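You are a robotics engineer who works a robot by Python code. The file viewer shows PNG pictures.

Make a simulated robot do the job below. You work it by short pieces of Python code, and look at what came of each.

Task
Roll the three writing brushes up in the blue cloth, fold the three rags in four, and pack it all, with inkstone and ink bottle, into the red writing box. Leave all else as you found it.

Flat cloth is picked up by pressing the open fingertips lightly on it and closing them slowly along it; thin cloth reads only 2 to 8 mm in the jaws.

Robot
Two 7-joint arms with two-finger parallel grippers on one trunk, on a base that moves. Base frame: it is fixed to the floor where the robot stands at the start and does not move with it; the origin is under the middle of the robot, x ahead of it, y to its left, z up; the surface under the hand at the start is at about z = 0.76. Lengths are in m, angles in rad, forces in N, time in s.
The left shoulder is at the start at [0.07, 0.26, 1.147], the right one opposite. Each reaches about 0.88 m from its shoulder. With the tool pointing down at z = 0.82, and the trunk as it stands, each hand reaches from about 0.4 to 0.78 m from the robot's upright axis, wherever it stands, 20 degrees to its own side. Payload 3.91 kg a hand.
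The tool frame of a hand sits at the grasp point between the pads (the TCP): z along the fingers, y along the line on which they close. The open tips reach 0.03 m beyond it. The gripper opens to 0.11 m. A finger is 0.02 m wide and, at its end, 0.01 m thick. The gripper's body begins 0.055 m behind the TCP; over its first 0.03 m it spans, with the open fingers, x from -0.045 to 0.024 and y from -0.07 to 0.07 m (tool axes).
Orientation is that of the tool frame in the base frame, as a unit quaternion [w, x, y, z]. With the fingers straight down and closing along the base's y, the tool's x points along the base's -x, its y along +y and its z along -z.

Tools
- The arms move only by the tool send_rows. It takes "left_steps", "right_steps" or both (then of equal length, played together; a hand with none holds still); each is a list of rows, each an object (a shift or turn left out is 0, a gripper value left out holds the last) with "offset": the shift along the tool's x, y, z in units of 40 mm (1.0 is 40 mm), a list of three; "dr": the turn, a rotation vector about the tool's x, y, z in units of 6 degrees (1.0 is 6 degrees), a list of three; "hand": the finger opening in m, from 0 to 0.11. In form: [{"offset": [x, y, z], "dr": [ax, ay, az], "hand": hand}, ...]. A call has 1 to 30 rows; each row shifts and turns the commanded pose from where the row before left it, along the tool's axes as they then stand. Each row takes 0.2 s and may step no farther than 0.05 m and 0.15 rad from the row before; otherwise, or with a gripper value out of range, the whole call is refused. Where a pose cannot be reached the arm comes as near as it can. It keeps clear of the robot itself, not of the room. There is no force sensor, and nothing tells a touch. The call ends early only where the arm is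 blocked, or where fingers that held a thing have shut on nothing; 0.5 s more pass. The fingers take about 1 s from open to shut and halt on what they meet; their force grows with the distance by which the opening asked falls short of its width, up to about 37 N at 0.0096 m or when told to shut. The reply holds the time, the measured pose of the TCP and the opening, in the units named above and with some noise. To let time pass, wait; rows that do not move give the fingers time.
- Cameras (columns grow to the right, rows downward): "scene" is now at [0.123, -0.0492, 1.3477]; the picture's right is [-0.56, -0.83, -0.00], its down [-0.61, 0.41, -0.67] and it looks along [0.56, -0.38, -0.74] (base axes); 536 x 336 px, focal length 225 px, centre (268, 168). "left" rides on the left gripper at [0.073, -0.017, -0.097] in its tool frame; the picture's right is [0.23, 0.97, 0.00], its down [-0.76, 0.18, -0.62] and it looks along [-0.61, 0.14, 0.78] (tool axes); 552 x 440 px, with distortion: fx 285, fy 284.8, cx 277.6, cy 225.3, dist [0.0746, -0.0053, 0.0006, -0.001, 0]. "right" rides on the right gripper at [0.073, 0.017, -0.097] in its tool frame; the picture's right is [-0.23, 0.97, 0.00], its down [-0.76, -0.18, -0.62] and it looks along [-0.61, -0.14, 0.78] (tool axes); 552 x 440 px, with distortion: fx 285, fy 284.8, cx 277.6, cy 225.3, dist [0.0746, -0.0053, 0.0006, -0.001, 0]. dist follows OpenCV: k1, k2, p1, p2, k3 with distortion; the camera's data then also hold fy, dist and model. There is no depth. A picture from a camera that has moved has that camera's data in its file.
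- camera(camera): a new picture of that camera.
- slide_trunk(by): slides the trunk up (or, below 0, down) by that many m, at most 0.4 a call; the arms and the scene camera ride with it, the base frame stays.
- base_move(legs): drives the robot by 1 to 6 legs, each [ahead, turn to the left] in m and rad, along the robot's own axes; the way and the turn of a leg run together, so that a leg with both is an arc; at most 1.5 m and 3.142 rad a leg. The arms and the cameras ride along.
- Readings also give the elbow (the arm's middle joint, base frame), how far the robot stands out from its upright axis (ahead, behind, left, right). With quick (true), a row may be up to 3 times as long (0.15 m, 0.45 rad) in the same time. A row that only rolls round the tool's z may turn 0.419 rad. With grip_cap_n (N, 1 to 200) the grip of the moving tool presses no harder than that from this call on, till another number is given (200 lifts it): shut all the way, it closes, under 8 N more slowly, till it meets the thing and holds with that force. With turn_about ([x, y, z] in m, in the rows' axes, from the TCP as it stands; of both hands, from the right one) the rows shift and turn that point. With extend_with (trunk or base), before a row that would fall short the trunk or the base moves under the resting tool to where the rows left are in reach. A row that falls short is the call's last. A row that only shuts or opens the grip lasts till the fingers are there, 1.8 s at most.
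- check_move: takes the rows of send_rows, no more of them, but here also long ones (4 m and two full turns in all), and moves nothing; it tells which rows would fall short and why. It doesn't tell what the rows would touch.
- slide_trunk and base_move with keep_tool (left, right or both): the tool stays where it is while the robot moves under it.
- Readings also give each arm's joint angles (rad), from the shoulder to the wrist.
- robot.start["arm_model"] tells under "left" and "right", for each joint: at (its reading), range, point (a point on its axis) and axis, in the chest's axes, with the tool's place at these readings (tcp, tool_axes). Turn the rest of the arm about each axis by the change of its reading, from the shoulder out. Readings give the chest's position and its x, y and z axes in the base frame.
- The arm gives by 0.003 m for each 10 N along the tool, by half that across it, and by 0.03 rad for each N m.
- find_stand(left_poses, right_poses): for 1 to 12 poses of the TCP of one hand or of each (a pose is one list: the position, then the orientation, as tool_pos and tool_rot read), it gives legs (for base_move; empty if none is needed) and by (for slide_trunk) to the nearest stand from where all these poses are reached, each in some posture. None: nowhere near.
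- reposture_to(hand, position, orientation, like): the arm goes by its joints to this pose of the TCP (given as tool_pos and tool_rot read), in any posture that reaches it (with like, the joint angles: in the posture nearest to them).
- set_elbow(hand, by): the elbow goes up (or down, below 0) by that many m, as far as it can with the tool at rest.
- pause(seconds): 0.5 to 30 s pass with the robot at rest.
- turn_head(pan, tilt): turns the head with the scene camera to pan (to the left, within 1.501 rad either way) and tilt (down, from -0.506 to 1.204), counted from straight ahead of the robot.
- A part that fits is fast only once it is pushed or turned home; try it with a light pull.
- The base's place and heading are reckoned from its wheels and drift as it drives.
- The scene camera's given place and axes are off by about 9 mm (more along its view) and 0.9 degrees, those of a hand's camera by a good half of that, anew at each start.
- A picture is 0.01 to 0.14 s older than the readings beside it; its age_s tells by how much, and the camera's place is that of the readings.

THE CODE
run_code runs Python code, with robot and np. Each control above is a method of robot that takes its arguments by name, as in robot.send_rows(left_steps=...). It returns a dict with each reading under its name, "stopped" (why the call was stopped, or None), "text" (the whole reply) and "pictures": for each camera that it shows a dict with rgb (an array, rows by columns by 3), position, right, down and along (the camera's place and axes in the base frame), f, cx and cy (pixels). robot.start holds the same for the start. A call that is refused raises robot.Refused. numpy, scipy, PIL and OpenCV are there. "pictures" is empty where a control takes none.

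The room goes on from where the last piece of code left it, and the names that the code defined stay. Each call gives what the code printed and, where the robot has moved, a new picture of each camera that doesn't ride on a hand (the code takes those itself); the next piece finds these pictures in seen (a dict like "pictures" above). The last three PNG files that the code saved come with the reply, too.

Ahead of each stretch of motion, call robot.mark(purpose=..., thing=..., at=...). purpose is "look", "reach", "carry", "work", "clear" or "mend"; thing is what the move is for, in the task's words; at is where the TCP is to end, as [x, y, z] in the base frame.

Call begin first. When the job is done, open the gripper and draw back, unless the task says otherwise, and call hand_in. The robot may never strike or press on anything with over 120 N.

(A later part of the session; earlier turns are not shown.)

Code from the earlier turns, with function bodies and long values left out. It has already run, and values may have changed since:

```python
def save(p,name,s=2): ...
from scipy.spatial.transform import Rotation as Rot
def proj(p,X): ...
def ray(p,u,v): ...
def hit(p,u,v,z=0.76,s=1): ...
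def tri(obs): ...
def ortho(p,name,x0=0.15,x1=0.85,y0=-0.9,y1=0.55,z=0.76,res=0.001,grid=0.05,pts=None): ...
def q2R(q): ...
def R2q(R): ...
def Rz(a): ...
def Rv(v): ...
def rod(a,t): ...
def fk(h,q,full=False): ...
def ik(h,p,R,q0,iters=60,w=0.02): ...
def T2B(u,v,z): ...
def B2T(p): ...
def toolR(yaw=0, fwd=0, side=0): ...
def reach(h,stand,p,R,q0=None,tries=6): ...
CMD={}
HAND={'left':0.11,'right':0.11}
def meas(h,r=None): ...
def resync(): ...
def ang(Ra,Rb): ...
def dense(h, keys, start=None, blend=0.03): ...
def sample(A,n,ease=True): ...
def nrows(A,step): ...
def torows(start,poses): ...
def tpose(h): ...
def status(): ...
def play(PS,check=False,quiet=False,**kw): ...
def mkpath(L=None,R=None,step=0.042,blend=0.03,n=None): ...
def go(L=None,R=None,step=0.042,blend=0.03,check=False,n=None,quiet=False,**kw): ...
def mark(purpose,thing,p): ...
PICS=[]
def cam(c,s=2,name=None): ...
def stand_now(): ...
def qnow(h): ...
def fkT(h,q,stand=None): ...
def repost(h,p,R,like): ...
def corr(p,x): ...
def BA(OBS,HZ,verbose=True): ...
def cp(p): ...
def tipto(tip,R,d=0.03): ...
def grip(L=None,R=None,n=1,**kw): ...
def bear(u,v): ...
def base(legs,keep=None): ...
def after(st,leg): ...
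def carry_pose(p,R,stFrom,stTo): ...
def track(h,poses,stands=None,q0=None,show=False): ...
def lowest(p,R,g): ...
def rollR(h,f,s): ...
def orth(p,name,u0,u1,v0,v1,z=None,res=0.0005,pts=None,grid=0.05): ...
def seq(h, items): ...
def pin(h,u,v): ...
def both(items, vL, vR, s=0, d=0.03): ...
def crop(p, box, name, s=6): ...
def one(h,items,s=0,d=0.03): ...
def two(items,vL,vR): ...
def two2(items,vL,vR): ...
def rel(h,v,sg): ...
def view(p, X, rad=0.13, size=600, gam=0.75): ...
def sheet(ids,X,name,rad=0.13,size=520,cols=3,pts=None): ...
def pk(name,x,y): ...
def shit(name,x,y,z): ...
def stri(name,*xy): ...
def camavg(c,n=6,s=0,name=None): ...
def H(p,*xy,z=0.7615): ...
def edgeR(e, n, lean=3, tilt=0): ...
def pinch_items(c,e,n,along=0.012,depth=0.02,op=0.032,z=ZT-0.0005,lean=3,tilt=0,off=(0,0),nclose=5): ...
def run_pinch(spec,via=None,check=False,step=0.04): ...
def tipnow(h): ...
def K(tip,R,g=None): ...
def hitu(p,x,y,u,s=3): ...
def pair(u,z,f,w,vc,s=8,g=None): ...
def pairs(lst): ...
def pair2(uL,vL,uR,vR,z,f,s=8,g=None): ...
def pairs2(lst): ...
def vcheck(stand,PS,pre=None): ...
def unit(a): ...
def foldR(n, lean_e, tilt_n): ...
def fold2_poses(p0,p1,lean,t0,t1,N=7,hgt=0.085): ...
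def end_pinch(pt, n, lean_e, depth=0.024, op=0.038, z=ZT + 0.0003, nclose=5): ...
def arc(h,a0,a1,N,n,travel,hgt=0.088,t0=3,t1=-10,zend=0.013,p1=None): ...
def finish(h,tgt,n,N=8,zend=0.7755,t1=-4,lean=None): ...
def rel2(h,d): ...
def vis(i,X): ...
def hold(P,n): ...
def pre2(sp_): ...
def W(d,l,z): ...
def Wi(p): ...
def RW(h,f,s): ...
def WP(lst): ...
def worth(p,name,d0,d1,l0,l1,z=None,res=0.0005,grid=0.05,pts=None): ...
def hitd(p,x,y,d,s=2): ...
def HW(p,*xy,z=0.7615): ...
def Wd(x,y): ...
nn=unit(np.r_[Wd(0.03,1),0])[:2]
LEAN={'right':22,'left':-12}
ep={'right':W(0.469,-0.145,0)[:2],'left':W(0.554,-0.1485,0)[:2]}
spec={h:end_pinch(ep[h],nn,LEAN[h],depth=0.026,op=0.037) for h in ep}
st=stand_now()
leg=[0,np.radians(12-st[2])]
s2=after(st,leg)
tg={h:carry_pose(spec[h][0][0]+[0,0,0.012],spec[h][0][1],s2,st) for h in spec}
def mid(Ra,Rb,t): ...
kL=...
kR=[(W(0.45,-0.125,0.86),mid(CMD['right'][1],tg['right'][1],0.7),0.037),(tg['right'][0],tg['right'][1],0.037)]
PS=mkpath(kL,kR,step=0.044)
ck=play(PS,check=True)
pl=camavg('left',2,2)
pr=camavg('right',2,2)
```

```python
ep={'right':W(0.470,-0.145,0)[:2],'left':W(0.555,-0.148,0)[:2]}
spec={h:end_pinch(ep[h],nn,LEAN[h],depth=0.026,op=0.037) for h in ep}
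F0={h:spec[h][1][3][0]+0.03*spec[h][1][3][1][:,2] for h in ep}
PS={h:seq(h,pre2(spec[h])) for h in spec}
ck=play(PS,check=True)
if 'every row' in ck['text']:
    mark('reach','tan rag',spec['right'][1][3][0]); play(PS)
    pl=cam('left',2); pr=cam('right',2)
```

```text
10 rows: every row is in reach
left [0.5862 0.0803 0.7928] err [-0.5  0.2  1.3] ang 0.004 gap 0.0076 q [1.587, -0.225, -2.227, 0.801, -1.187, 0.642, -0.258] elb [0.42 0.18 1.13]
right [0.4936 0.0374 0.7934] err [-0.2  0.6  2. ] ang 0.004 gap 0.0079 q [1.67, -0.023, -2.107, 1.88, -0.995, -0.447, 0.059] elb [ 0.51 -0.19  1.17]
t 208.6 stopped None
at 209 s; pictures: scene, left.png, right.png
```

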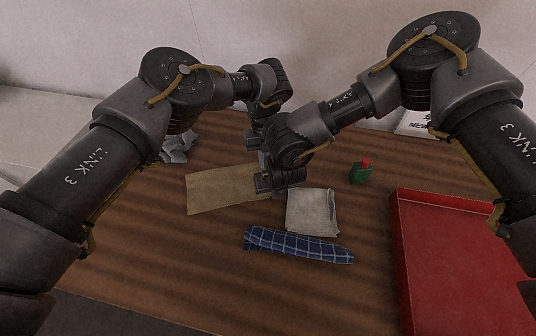

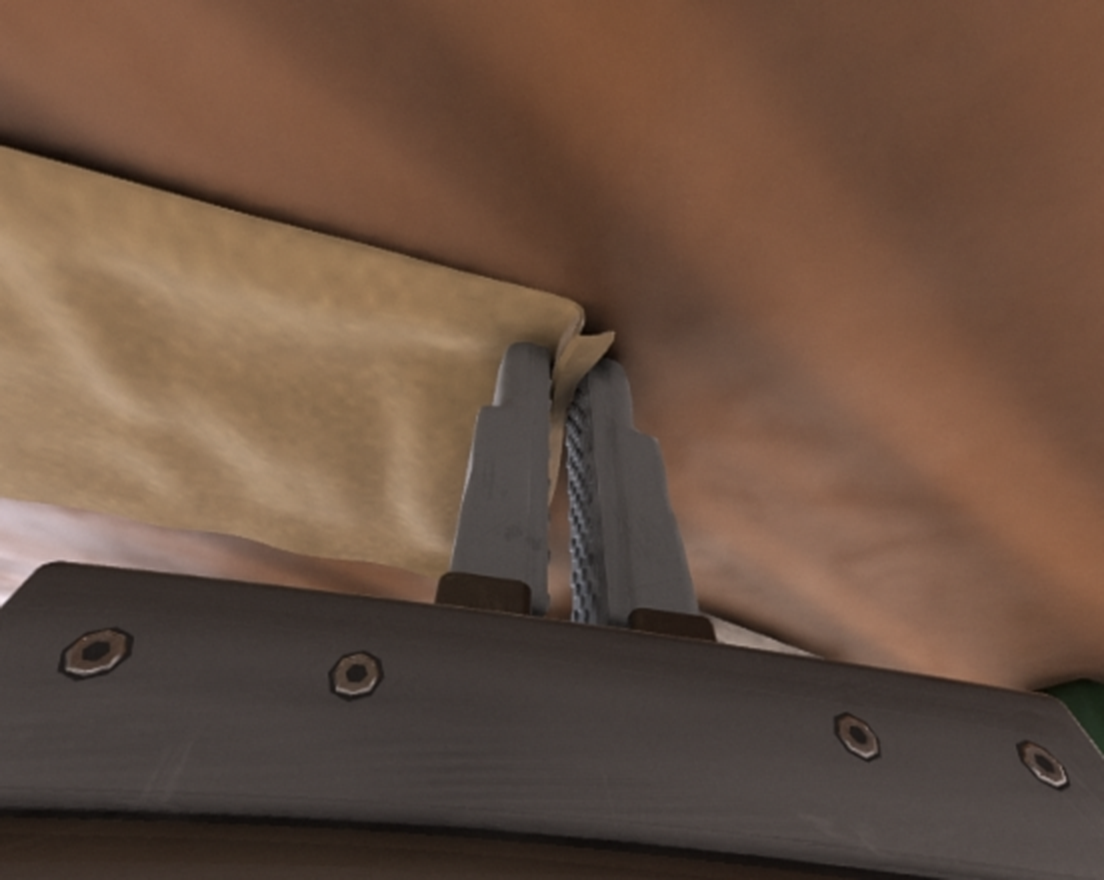

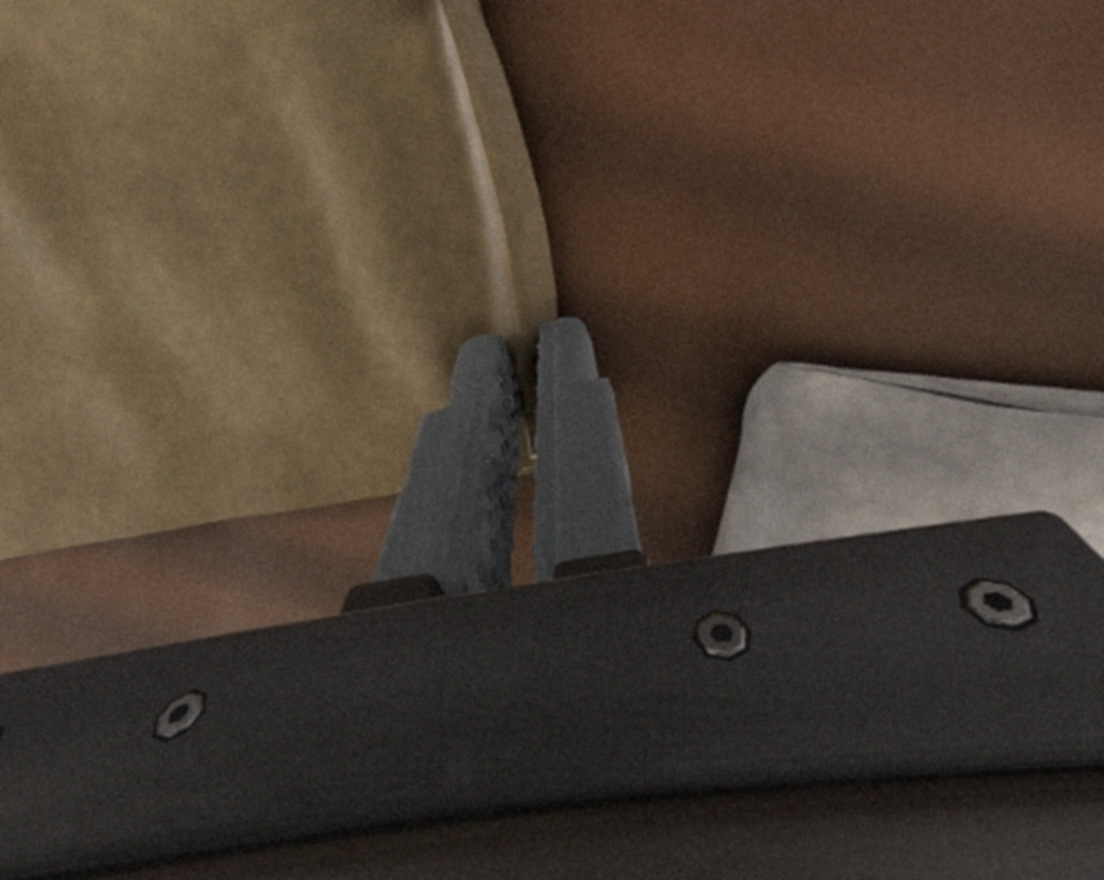

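```python
st=stand_now(); TR=0.228
A={h:arc(h,0,98,10,nn,TR,t0=3,t1=(0 if h=='right' else -8)) for h in F0}
ck=play(A,check=True)
tgt={'right':W(0.474,0.1268-0.023,0)[:2],'left':W(0.559,0.130-0.023,0)[:2]}
sv=dict(CMD)
for hd in (32,34,36):
    s2=(st[0],st[1],hd,st[3])
    for h in F0:
        tr=track(h,A[h]); q=tr[-1][0]
        sts=[(st[0],st[1],x,st[3]) for x in np.linspace(st[2],hd,6)]
        t2=track(h,[A[h][-1]]*6,stands=sts,q0=q)
        CMD[h]=A[h][-1][:2]; Fi=finish(h,tgt[h],nn,t1=-3); CMD.update(sv)
        t3=track(h,Fi,stands=s2,q0=t2[-1][0])
        print(hd,h,' '.join('%d/%.2f'%(x[1]*1000+x[2]*300,x[3]) for x in tr[-2:]+t2[-2:]+t3))
```

```text
10 rows: every row is in reach
32 right 0/0.12 0/0.06 0/0.27 0/0.27 0/0.27 0/0.25 0/0.20 0/0.16 0/0.13 0/0.10 0/0.08 0/0.06
32 left 0/0.30 0/0.30 0/0.21 0/0.07 0/0.13 0/0.17 0/0.21 0/0.25 0/0.28 0/0.29 0/0.29 0/0.29
34 right 0/0.12 0/0.06 0/0.27 0/0.27 0/0.27 0/0.26 0/0.23 0/0.19 0/0.16 0/0.13 0/0.11 0/0.09
34 left 0/0.30 0/0.30 0/0.16 4/0.03 0/0.06 0/0.10 0/0.14 0/0.18 0/0.21 0/0.23 0/0.25 0/0.26
36 right 0/0.12 0/0.06 0/0.27 0/0.27 0/0.27 0/0.26 0/0.26 0/0.22 0/0.19 0/0.16 0/0.14 0/0.12
36 left 0/0.30 0/0.30 0/0.10 25/0.03 9/0.03 0/0.04 0/0.07 0/0.11 0/0.14 0/0.16 0/0.18 0/0.18
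at 209 s; pictures: scene
```

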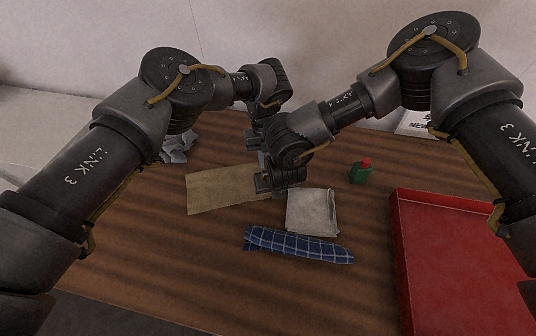

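```python
mark('work','tan rag',np.r_[tgt['right'],0.805])
play(A)
base([[0,np.radians(32-stand_now()[2])]],'both'); HAND.update(left=0.0,right=0.0)
ps=camavg('scene',4,2); pl=camavg('left',2,2); pr=camavg('right',2,2)
```

```text
left [0.5297 0.2011 0.8856] err [-0.3  0.7 -0.4] ang 0.006 gap 0.0076 q [1.775, 0.304, -1.977, 1.463, -1.234, 0.45, -0.188] elb [0.38 0.37 1.21]
right [0.437  0.1557 0.8858] err [-1.   0.7 -0.2] ang 0.005 gap 0.0079 q [1.85, -0.346, -1.918, 1.688, -1.173, -0.169, 0.241] elb [ 0.45 -0.08  1.23]
t 211.1 stopped None
left [0.5324 0.1953 0.8855] err [0. 0. 0.] ang 0.0 gap 0.0076 q [1.759, -0.321, -2.19, 0.815, -1.23, 0.796, -0.531] elb [0.33 0.25 1.19]
right [0.4402 0.151  0.8858] err [0. 0. 0.] ang 0.0 gap 0.0079 q [1.869, -0.04, -1.974, 2.037, -1.267, -0.241, 0.604] elb [ 0.51 -0.02  1.25]
t 215.0 stopped None
stand [ 2.9000e-02 -6.3000e-02  3.1307e+01  1.1470e+00] [0.0163, -0.068, 0.376] [0.69, 0.28, 0.33, 0.32]
at 215 s; pictures: scene, scene.png, left.png, right.png
```

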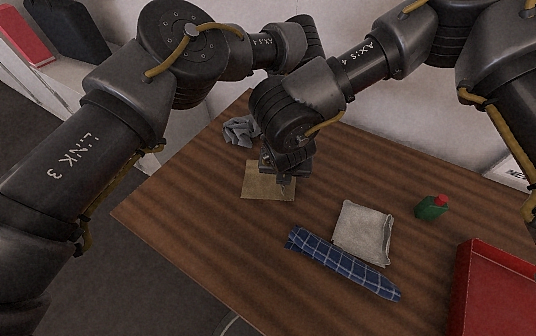

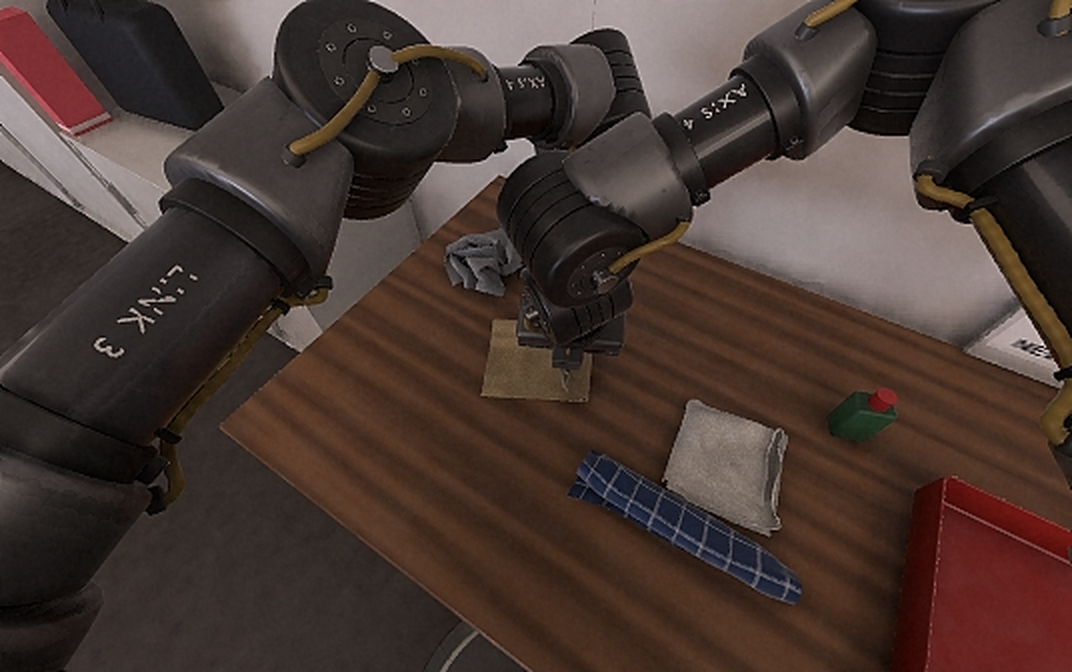

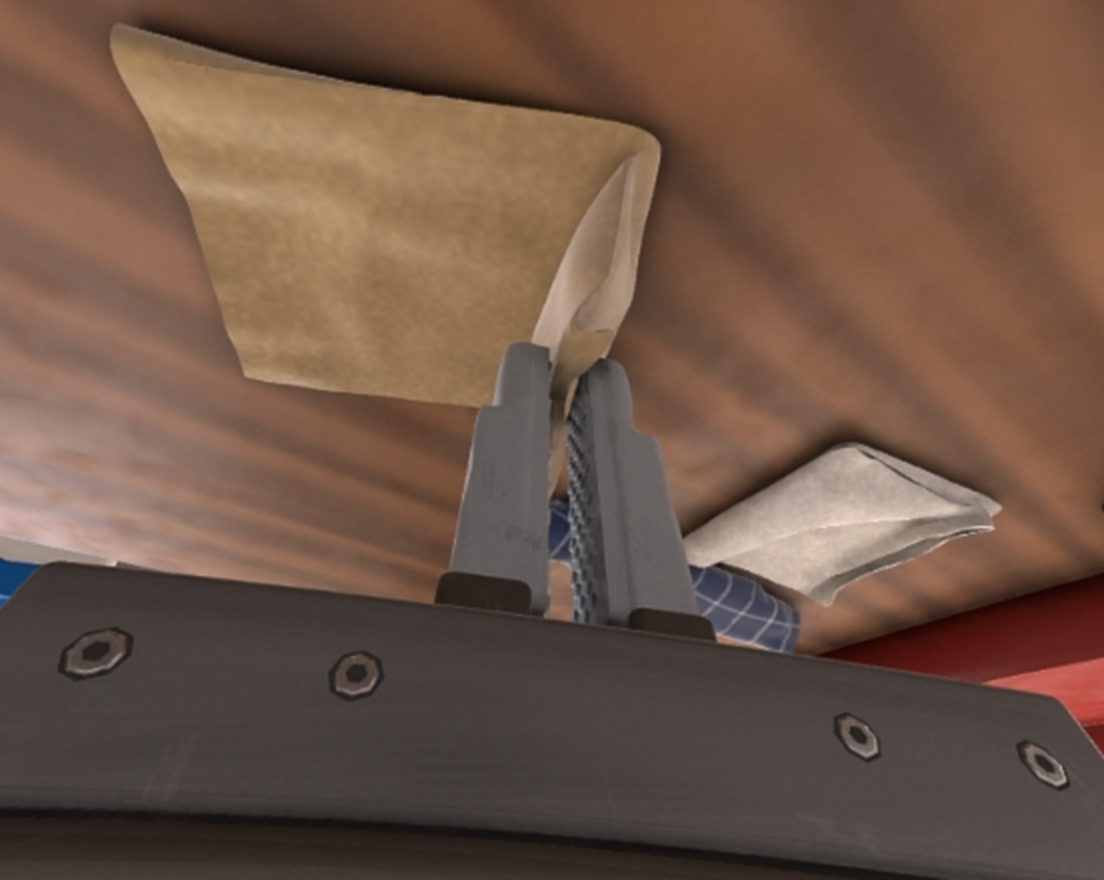

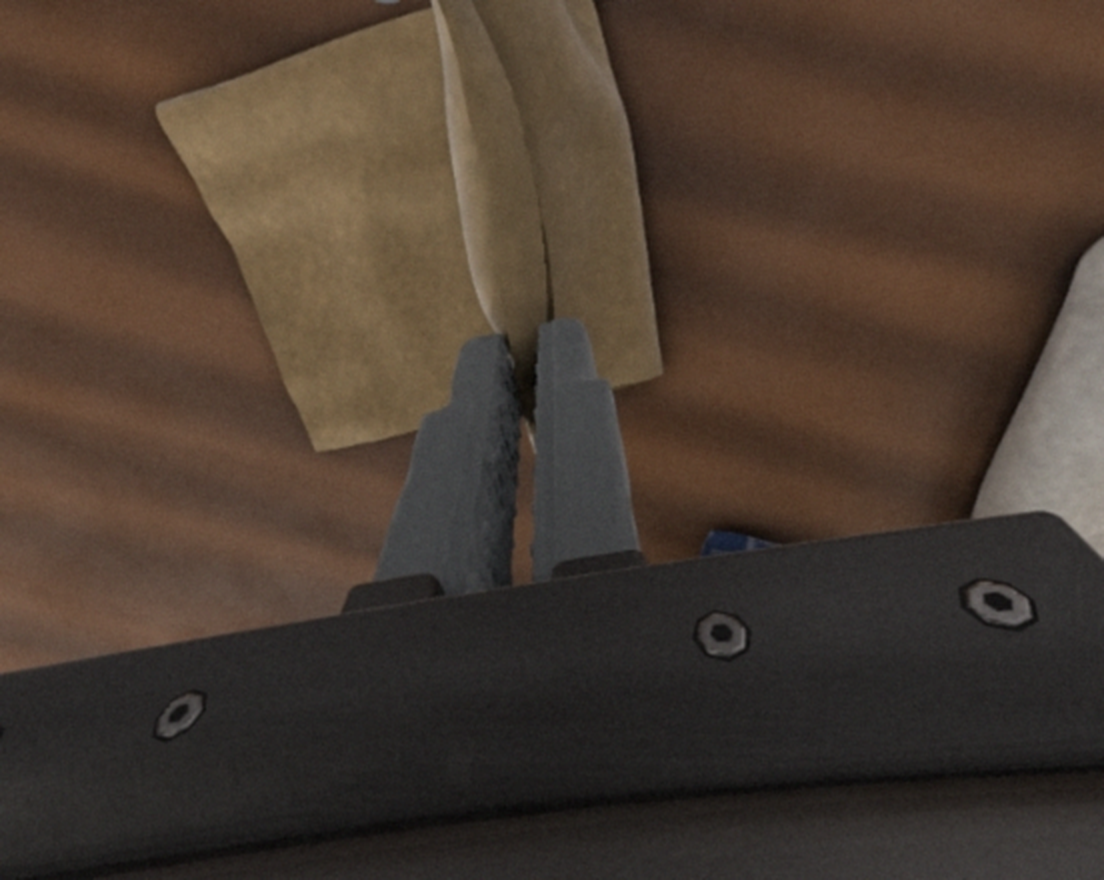

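```python
print('L',HW(pl,(113,28),z=0.768),HW(pl,(183,195),(245,377),z=0.763),HW(pl,(660,147),z=0.768))
print('R',HW(pr,(316,451),(232,245),z=0.763),HW(pr,(156,105),(662,374),z=0.767))
print(Wi(tipnow('left')),Wi(tipnow('right')),tipnow('left')[2])
crop(camavg('left',6),(245,130,345,230),'c_l.png',9)
```

```text
L [[0.5851, 0.1221]] [[0.5378, 0.1223], [0.4525, 0.1226]] [[0.5854, -0.0298]]
R [[0.4494, 0.122], [0.5364, 0.1219]] [[0.5844, 0.1253], [0.4487, -0.0312]]
[5.59567083e-01 3.46016980e-05] [0.47481607 0.00413163] 0.856198337975599
at 215 s; pictures: c_l.png
```

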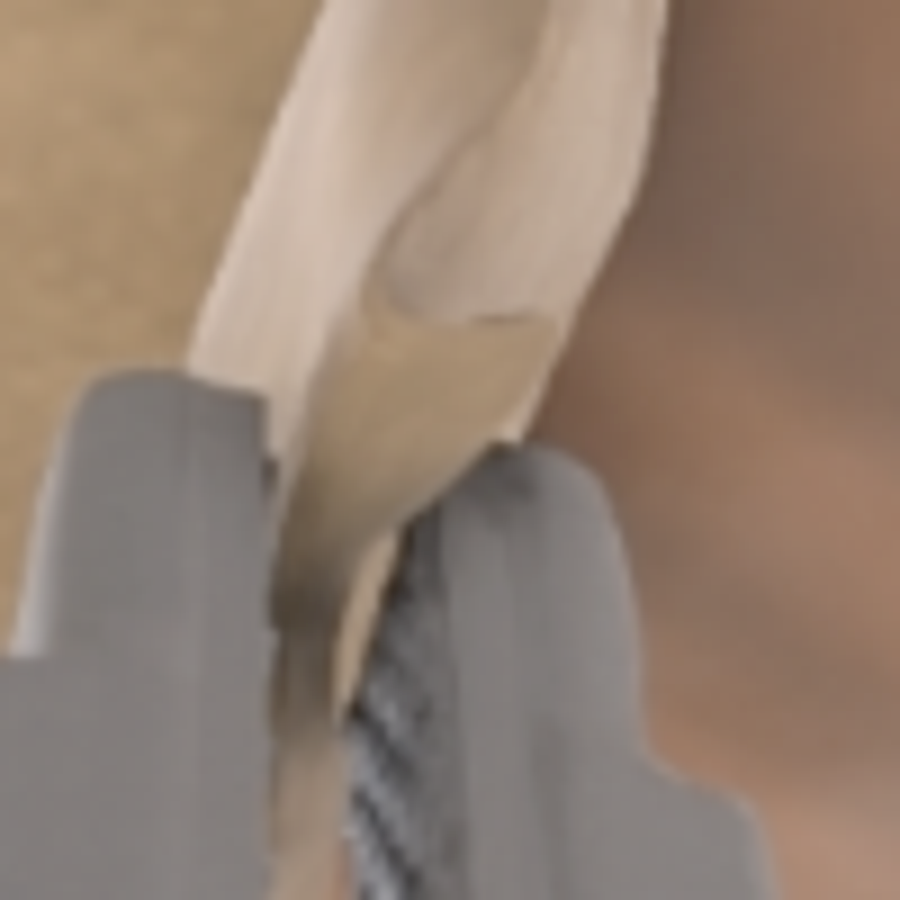

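```python
n3=np.r_[nn,0]
tgt={'right':W(0.476,0.099,0)[:2],'left':W(0.560,0.099,0)[:2]}
PS={h:finish(h,tgt[h],nn,t1=-3) for h in tgt}
sv=dict(CMD)
def rel3(h,d):
    p,R=CMD[h]; return seq(h,[(p+n3*d*0.6,R,0.022,2),(p+n3*d+[0,0,0.003],R,0.032,1),(p+n3*d+[0,0,0.012],R,None,1),(p+n3*d*0.6+[0,0,0.035],R,None,1),(p+[0,0,0.06],R,None,1)])
for h in PS:
    CMD[h]=PS[h][-1][:2]; HAND[h]=0.004; PS[h]=PS[h]+rel3(h,0.006)
CMD.update(sv); HAND.update(left=0.0,right=0.0)
ck=play(PS,check=True)
if 'every row' in ck['text']:
    play(PS)
    ps=camavg('scene',6); worth(ps,'o_s.png',0.38,0.66,-0.1,0.2,res=0.0004); pl=camavg('left',2,2); pr=camavg('right',2,2)
```

```text
14 rows: every row is in reach
left [0.4884 0.2837 0.8652] err [0.4 0.2 0.4] ang 0.002 gap 0.0323 q [1.745, -0.049, -2.112, 1.084, -1.222, 0.613, -0.545] elb [0.3  0.35 1.2 ]
right [0.3978 0.2381 0.8634] err [0.4 0.3 0.1] ang 0.002 gap 0.0317 q [1.82, -0.323, -1.997, 1.655, -1.279, -0.119, 0.492] elb [0.44 0.05 1.22]
t 218.4 stopped None
at 218 s; pictures: scene, o_s.png, left.png, right.png
```

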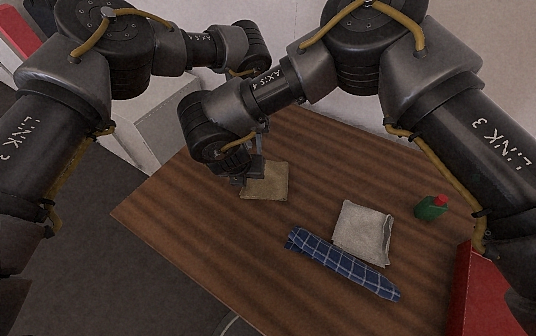

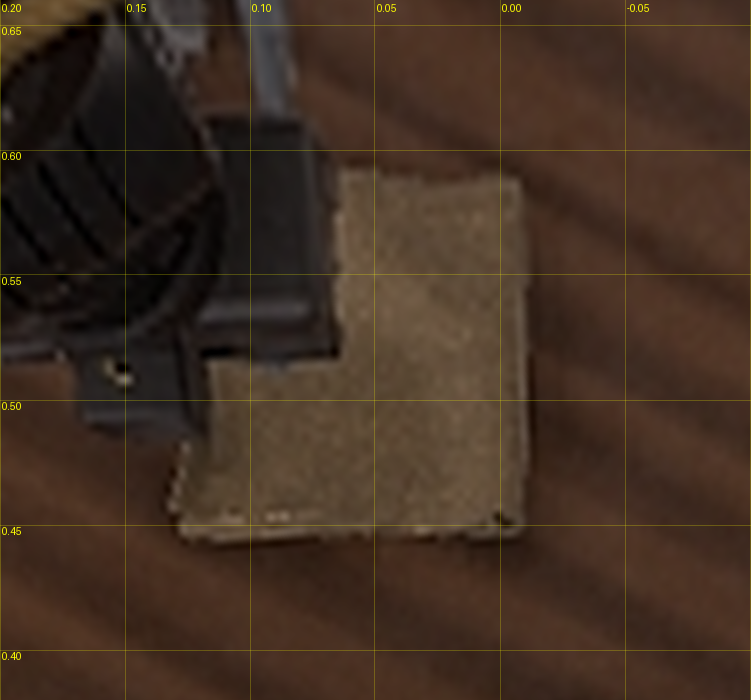

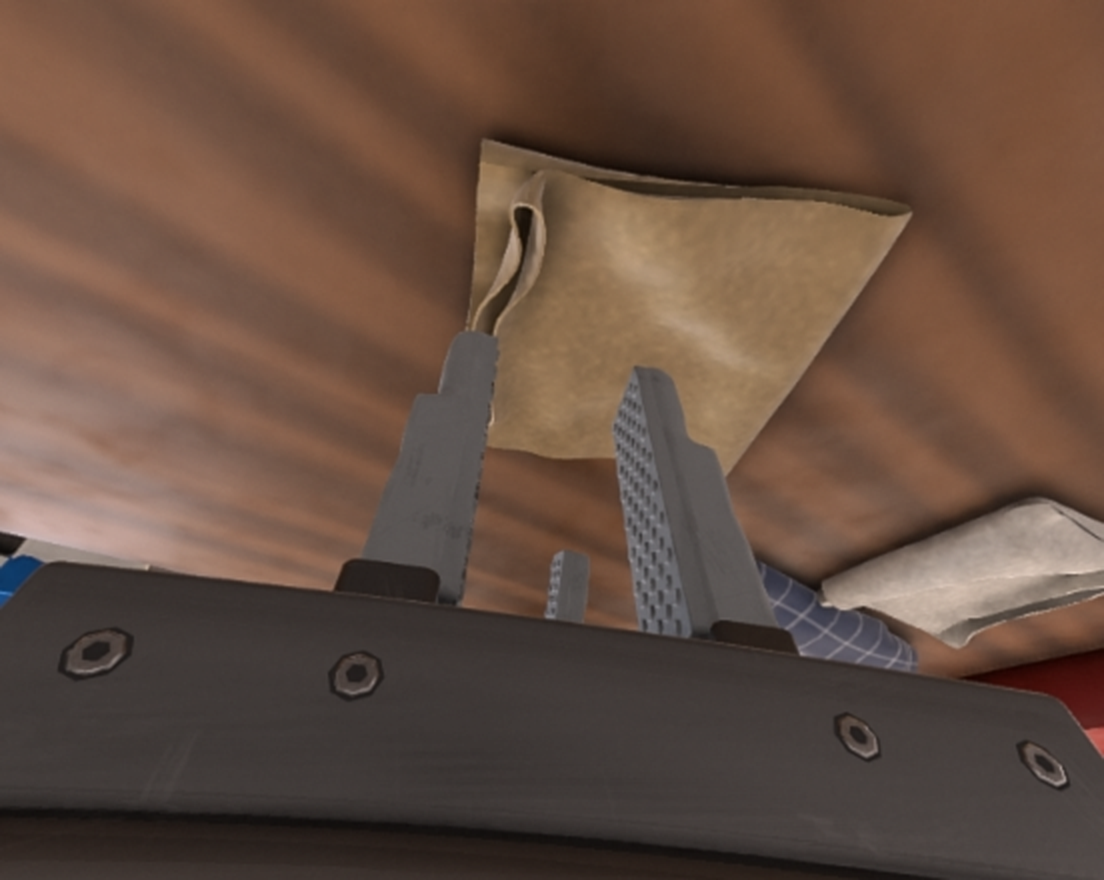

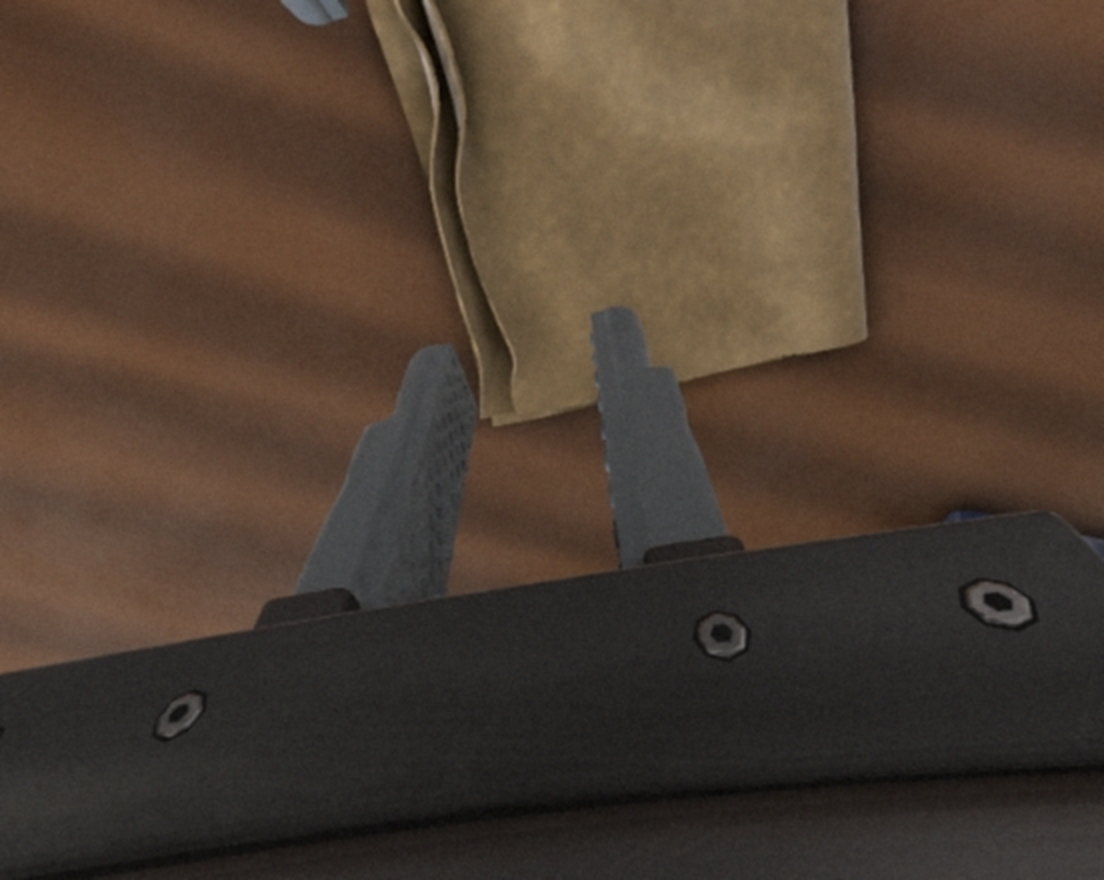

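```python
X=np.array([0.61,0.43,0.775])
sheet([137,141,145,149],X,'sh1.png',rad=0.14,size=640,cols=2)
orth(PICS[137],'o_l.png',0.46,0.78,0.29,0.56,z=0.765,res=0.0004)
print([(p['id'],p['cam'],round(p['t']),np.round(p['position'],2).tolist()) for p in PICS if p['cam']!='scene' and p['position'][1]>0.2])
```

```text
[(23, 'left', 39, [0.52, 0.49, 1.03]), (27, 'left', 43, [0.44, 0.2, 1.03]), (29, 'left', 45, [0.41, 0.25, 0.99]), (92, 'left', 137, [0.37, 0.24, 0.99]), (94, 'left', 137, [0.37, 0.24, 0.99]), (114, 'left', 166, [0.49, 0.3, 0.95]), (117, 'left', 166, [0.49, 0.3, 0.95]), (120, 'left', 170, [0.49, 0.3, 0.95]), (123, 'left', 170, [0.49, 0.3, 0.95]), (140, 'left', 190, [0.5, 0.27, 1.0]), (141, 'left', 190, [0.5, 0.27, 1.0]), (158, 'left', 215, [0.61, 0.25, 0.96]), (160, 'left', 215, [0.61, 0.25, 0.96]), (162, 'left', 218, [0.56, 0.34, 0.94]), (163, 'right', 218, [0.43, 0.24, 0.98])]
at 218 s; pictures: sh1.png, o_l.png
```

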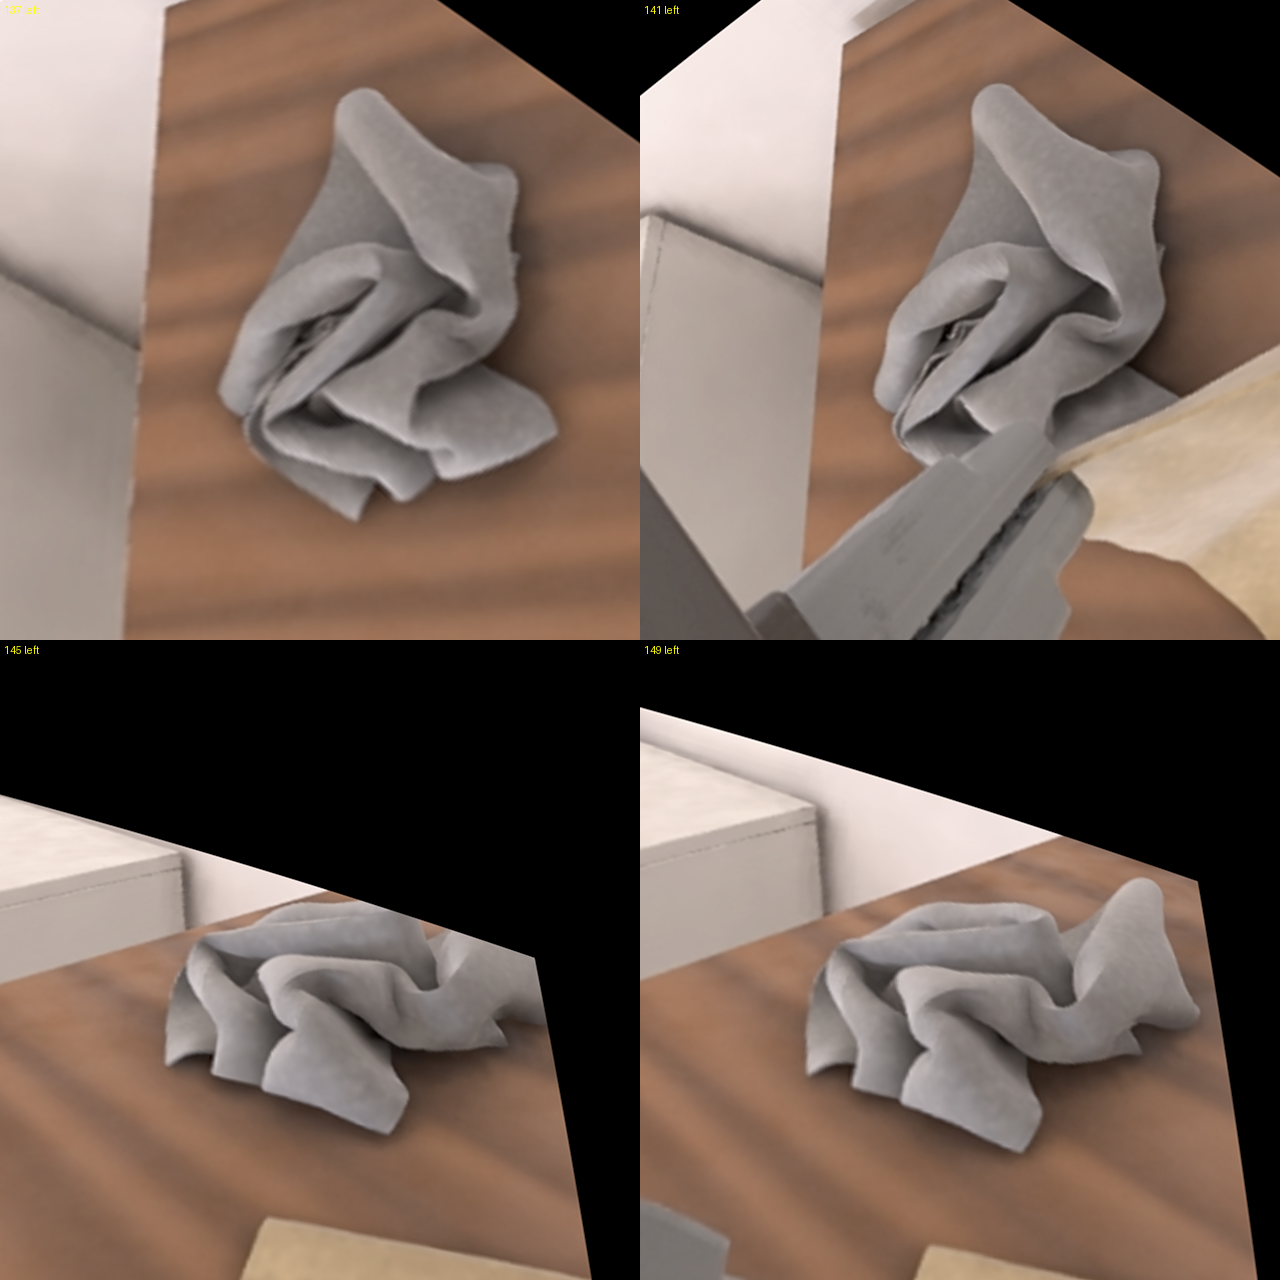

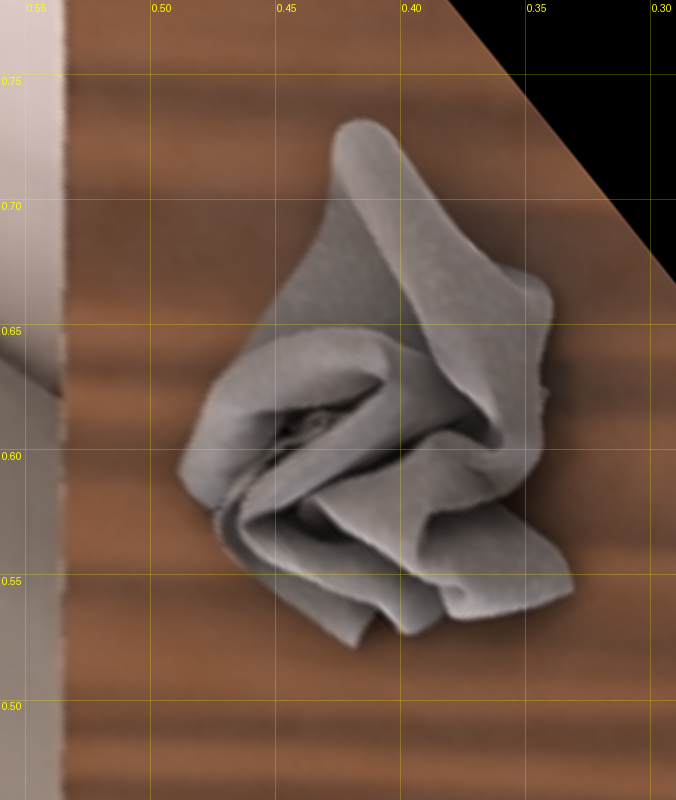

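```python
X=np.array([0.555,0.39,0.775])
sheet([137,145,149,23],X,'sh1.png',rad=0.085,size=640,cols=2)
ids=[p['id'] for p in PICS if p['cam']=='scene']; print(ids)
sheet([ids[-3],ids[-2],128,92],np.array([0.60,0.41,0.775]),'sh2.png',rad=0.13,size=600,cols=2)
```

```text
[0, 3, 7, 12, 15, 17, 24, 25, 32, 37, 40, 43, 46, 49, 52, 55, 58, 61, 64, 67, 70, 73, 76, 77, 84, 87, 90, 93, 98, 103, 104, 115, 118, 121, 124, 126, 128, 131, 134, 139, 142, 146, 150, 157, 161]
at 218 s; pictures: sh1.png, sh2.png
```

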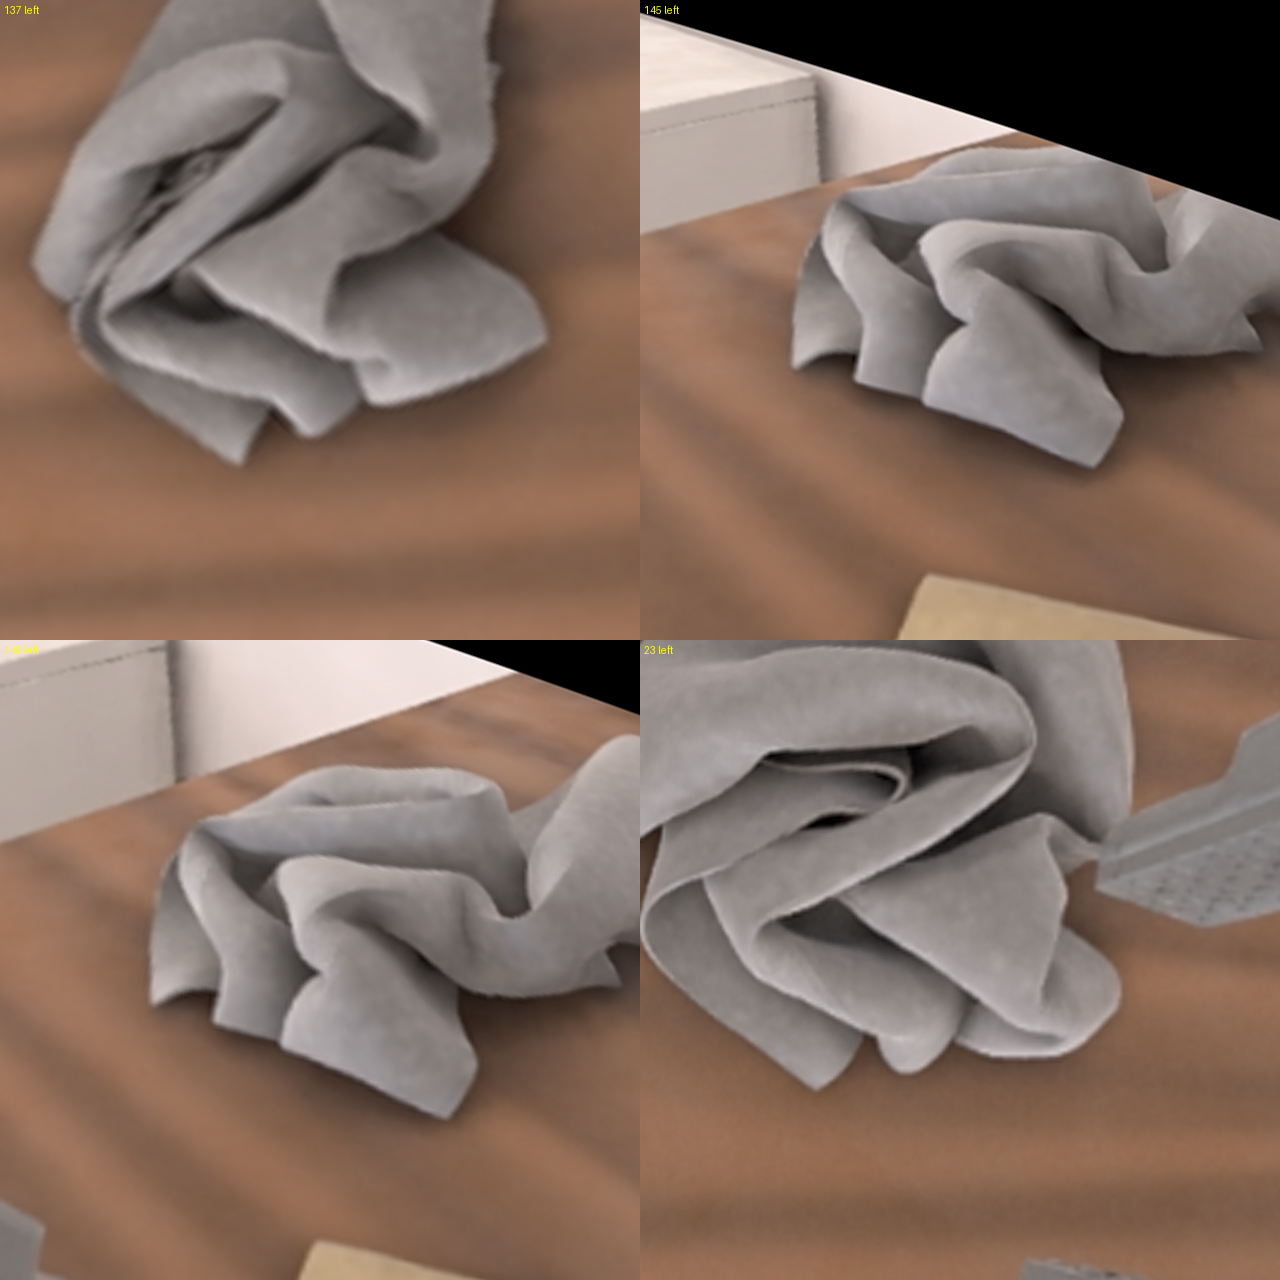

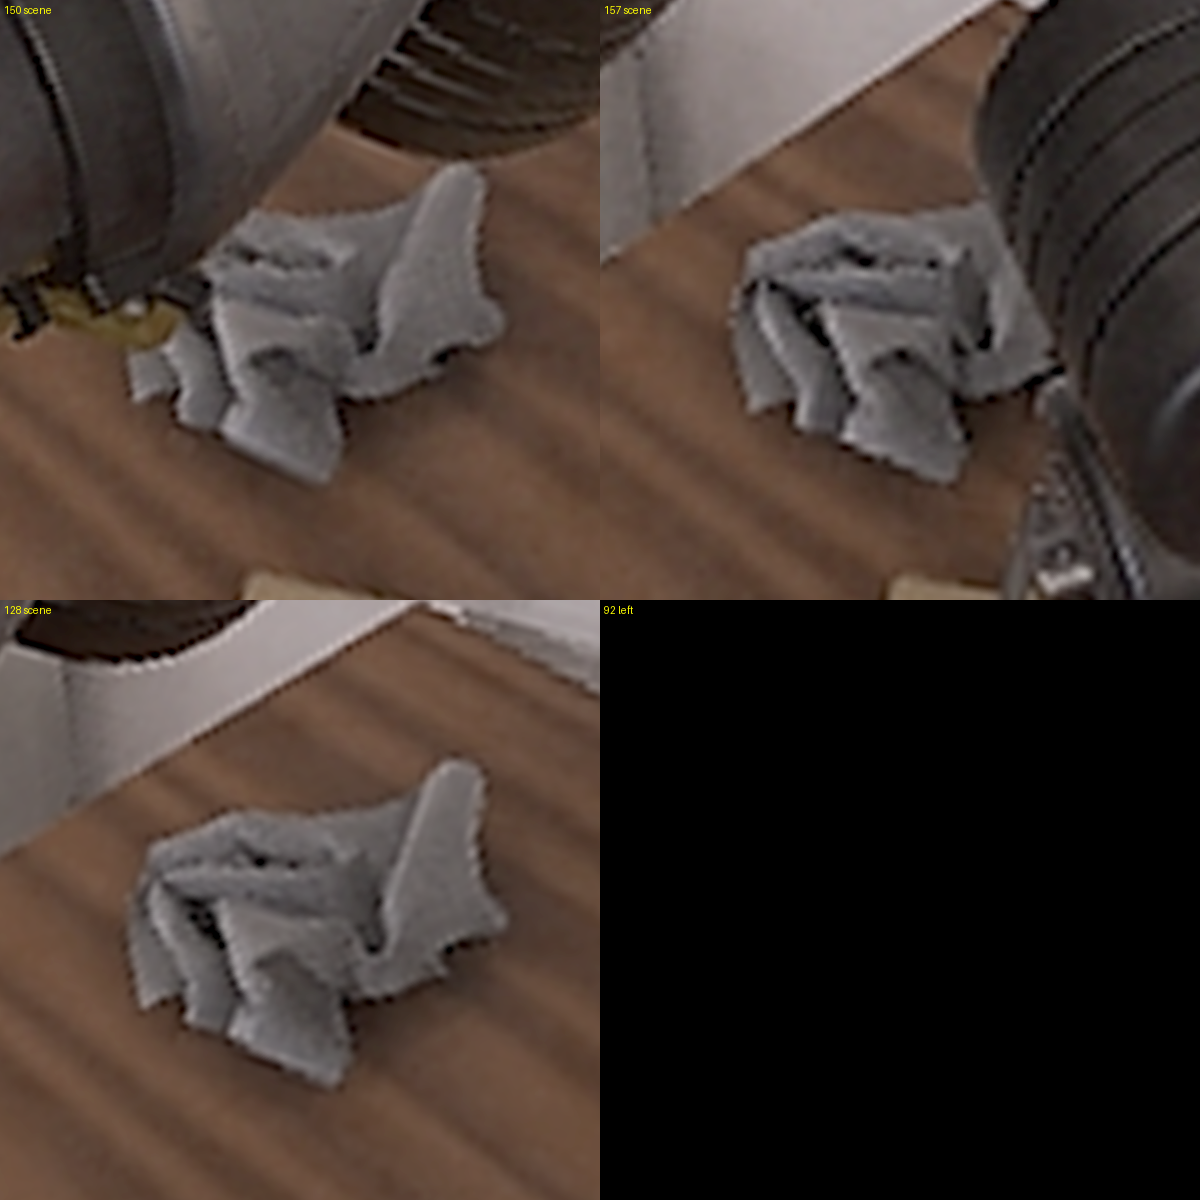

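```python
X=np.array([0.54,0.43,0.775])
sheet([137,145,149,23],X,'sh1.png',rad=0.055,size=600,cols=2)
orth(PICS[23],'o_l.png',0.48,0.64,0.36,0.52,z=0.775,res=0.0002,grid=0.02)
```

```text
at 218 s; pictures: sh1.png, o_l.png
```

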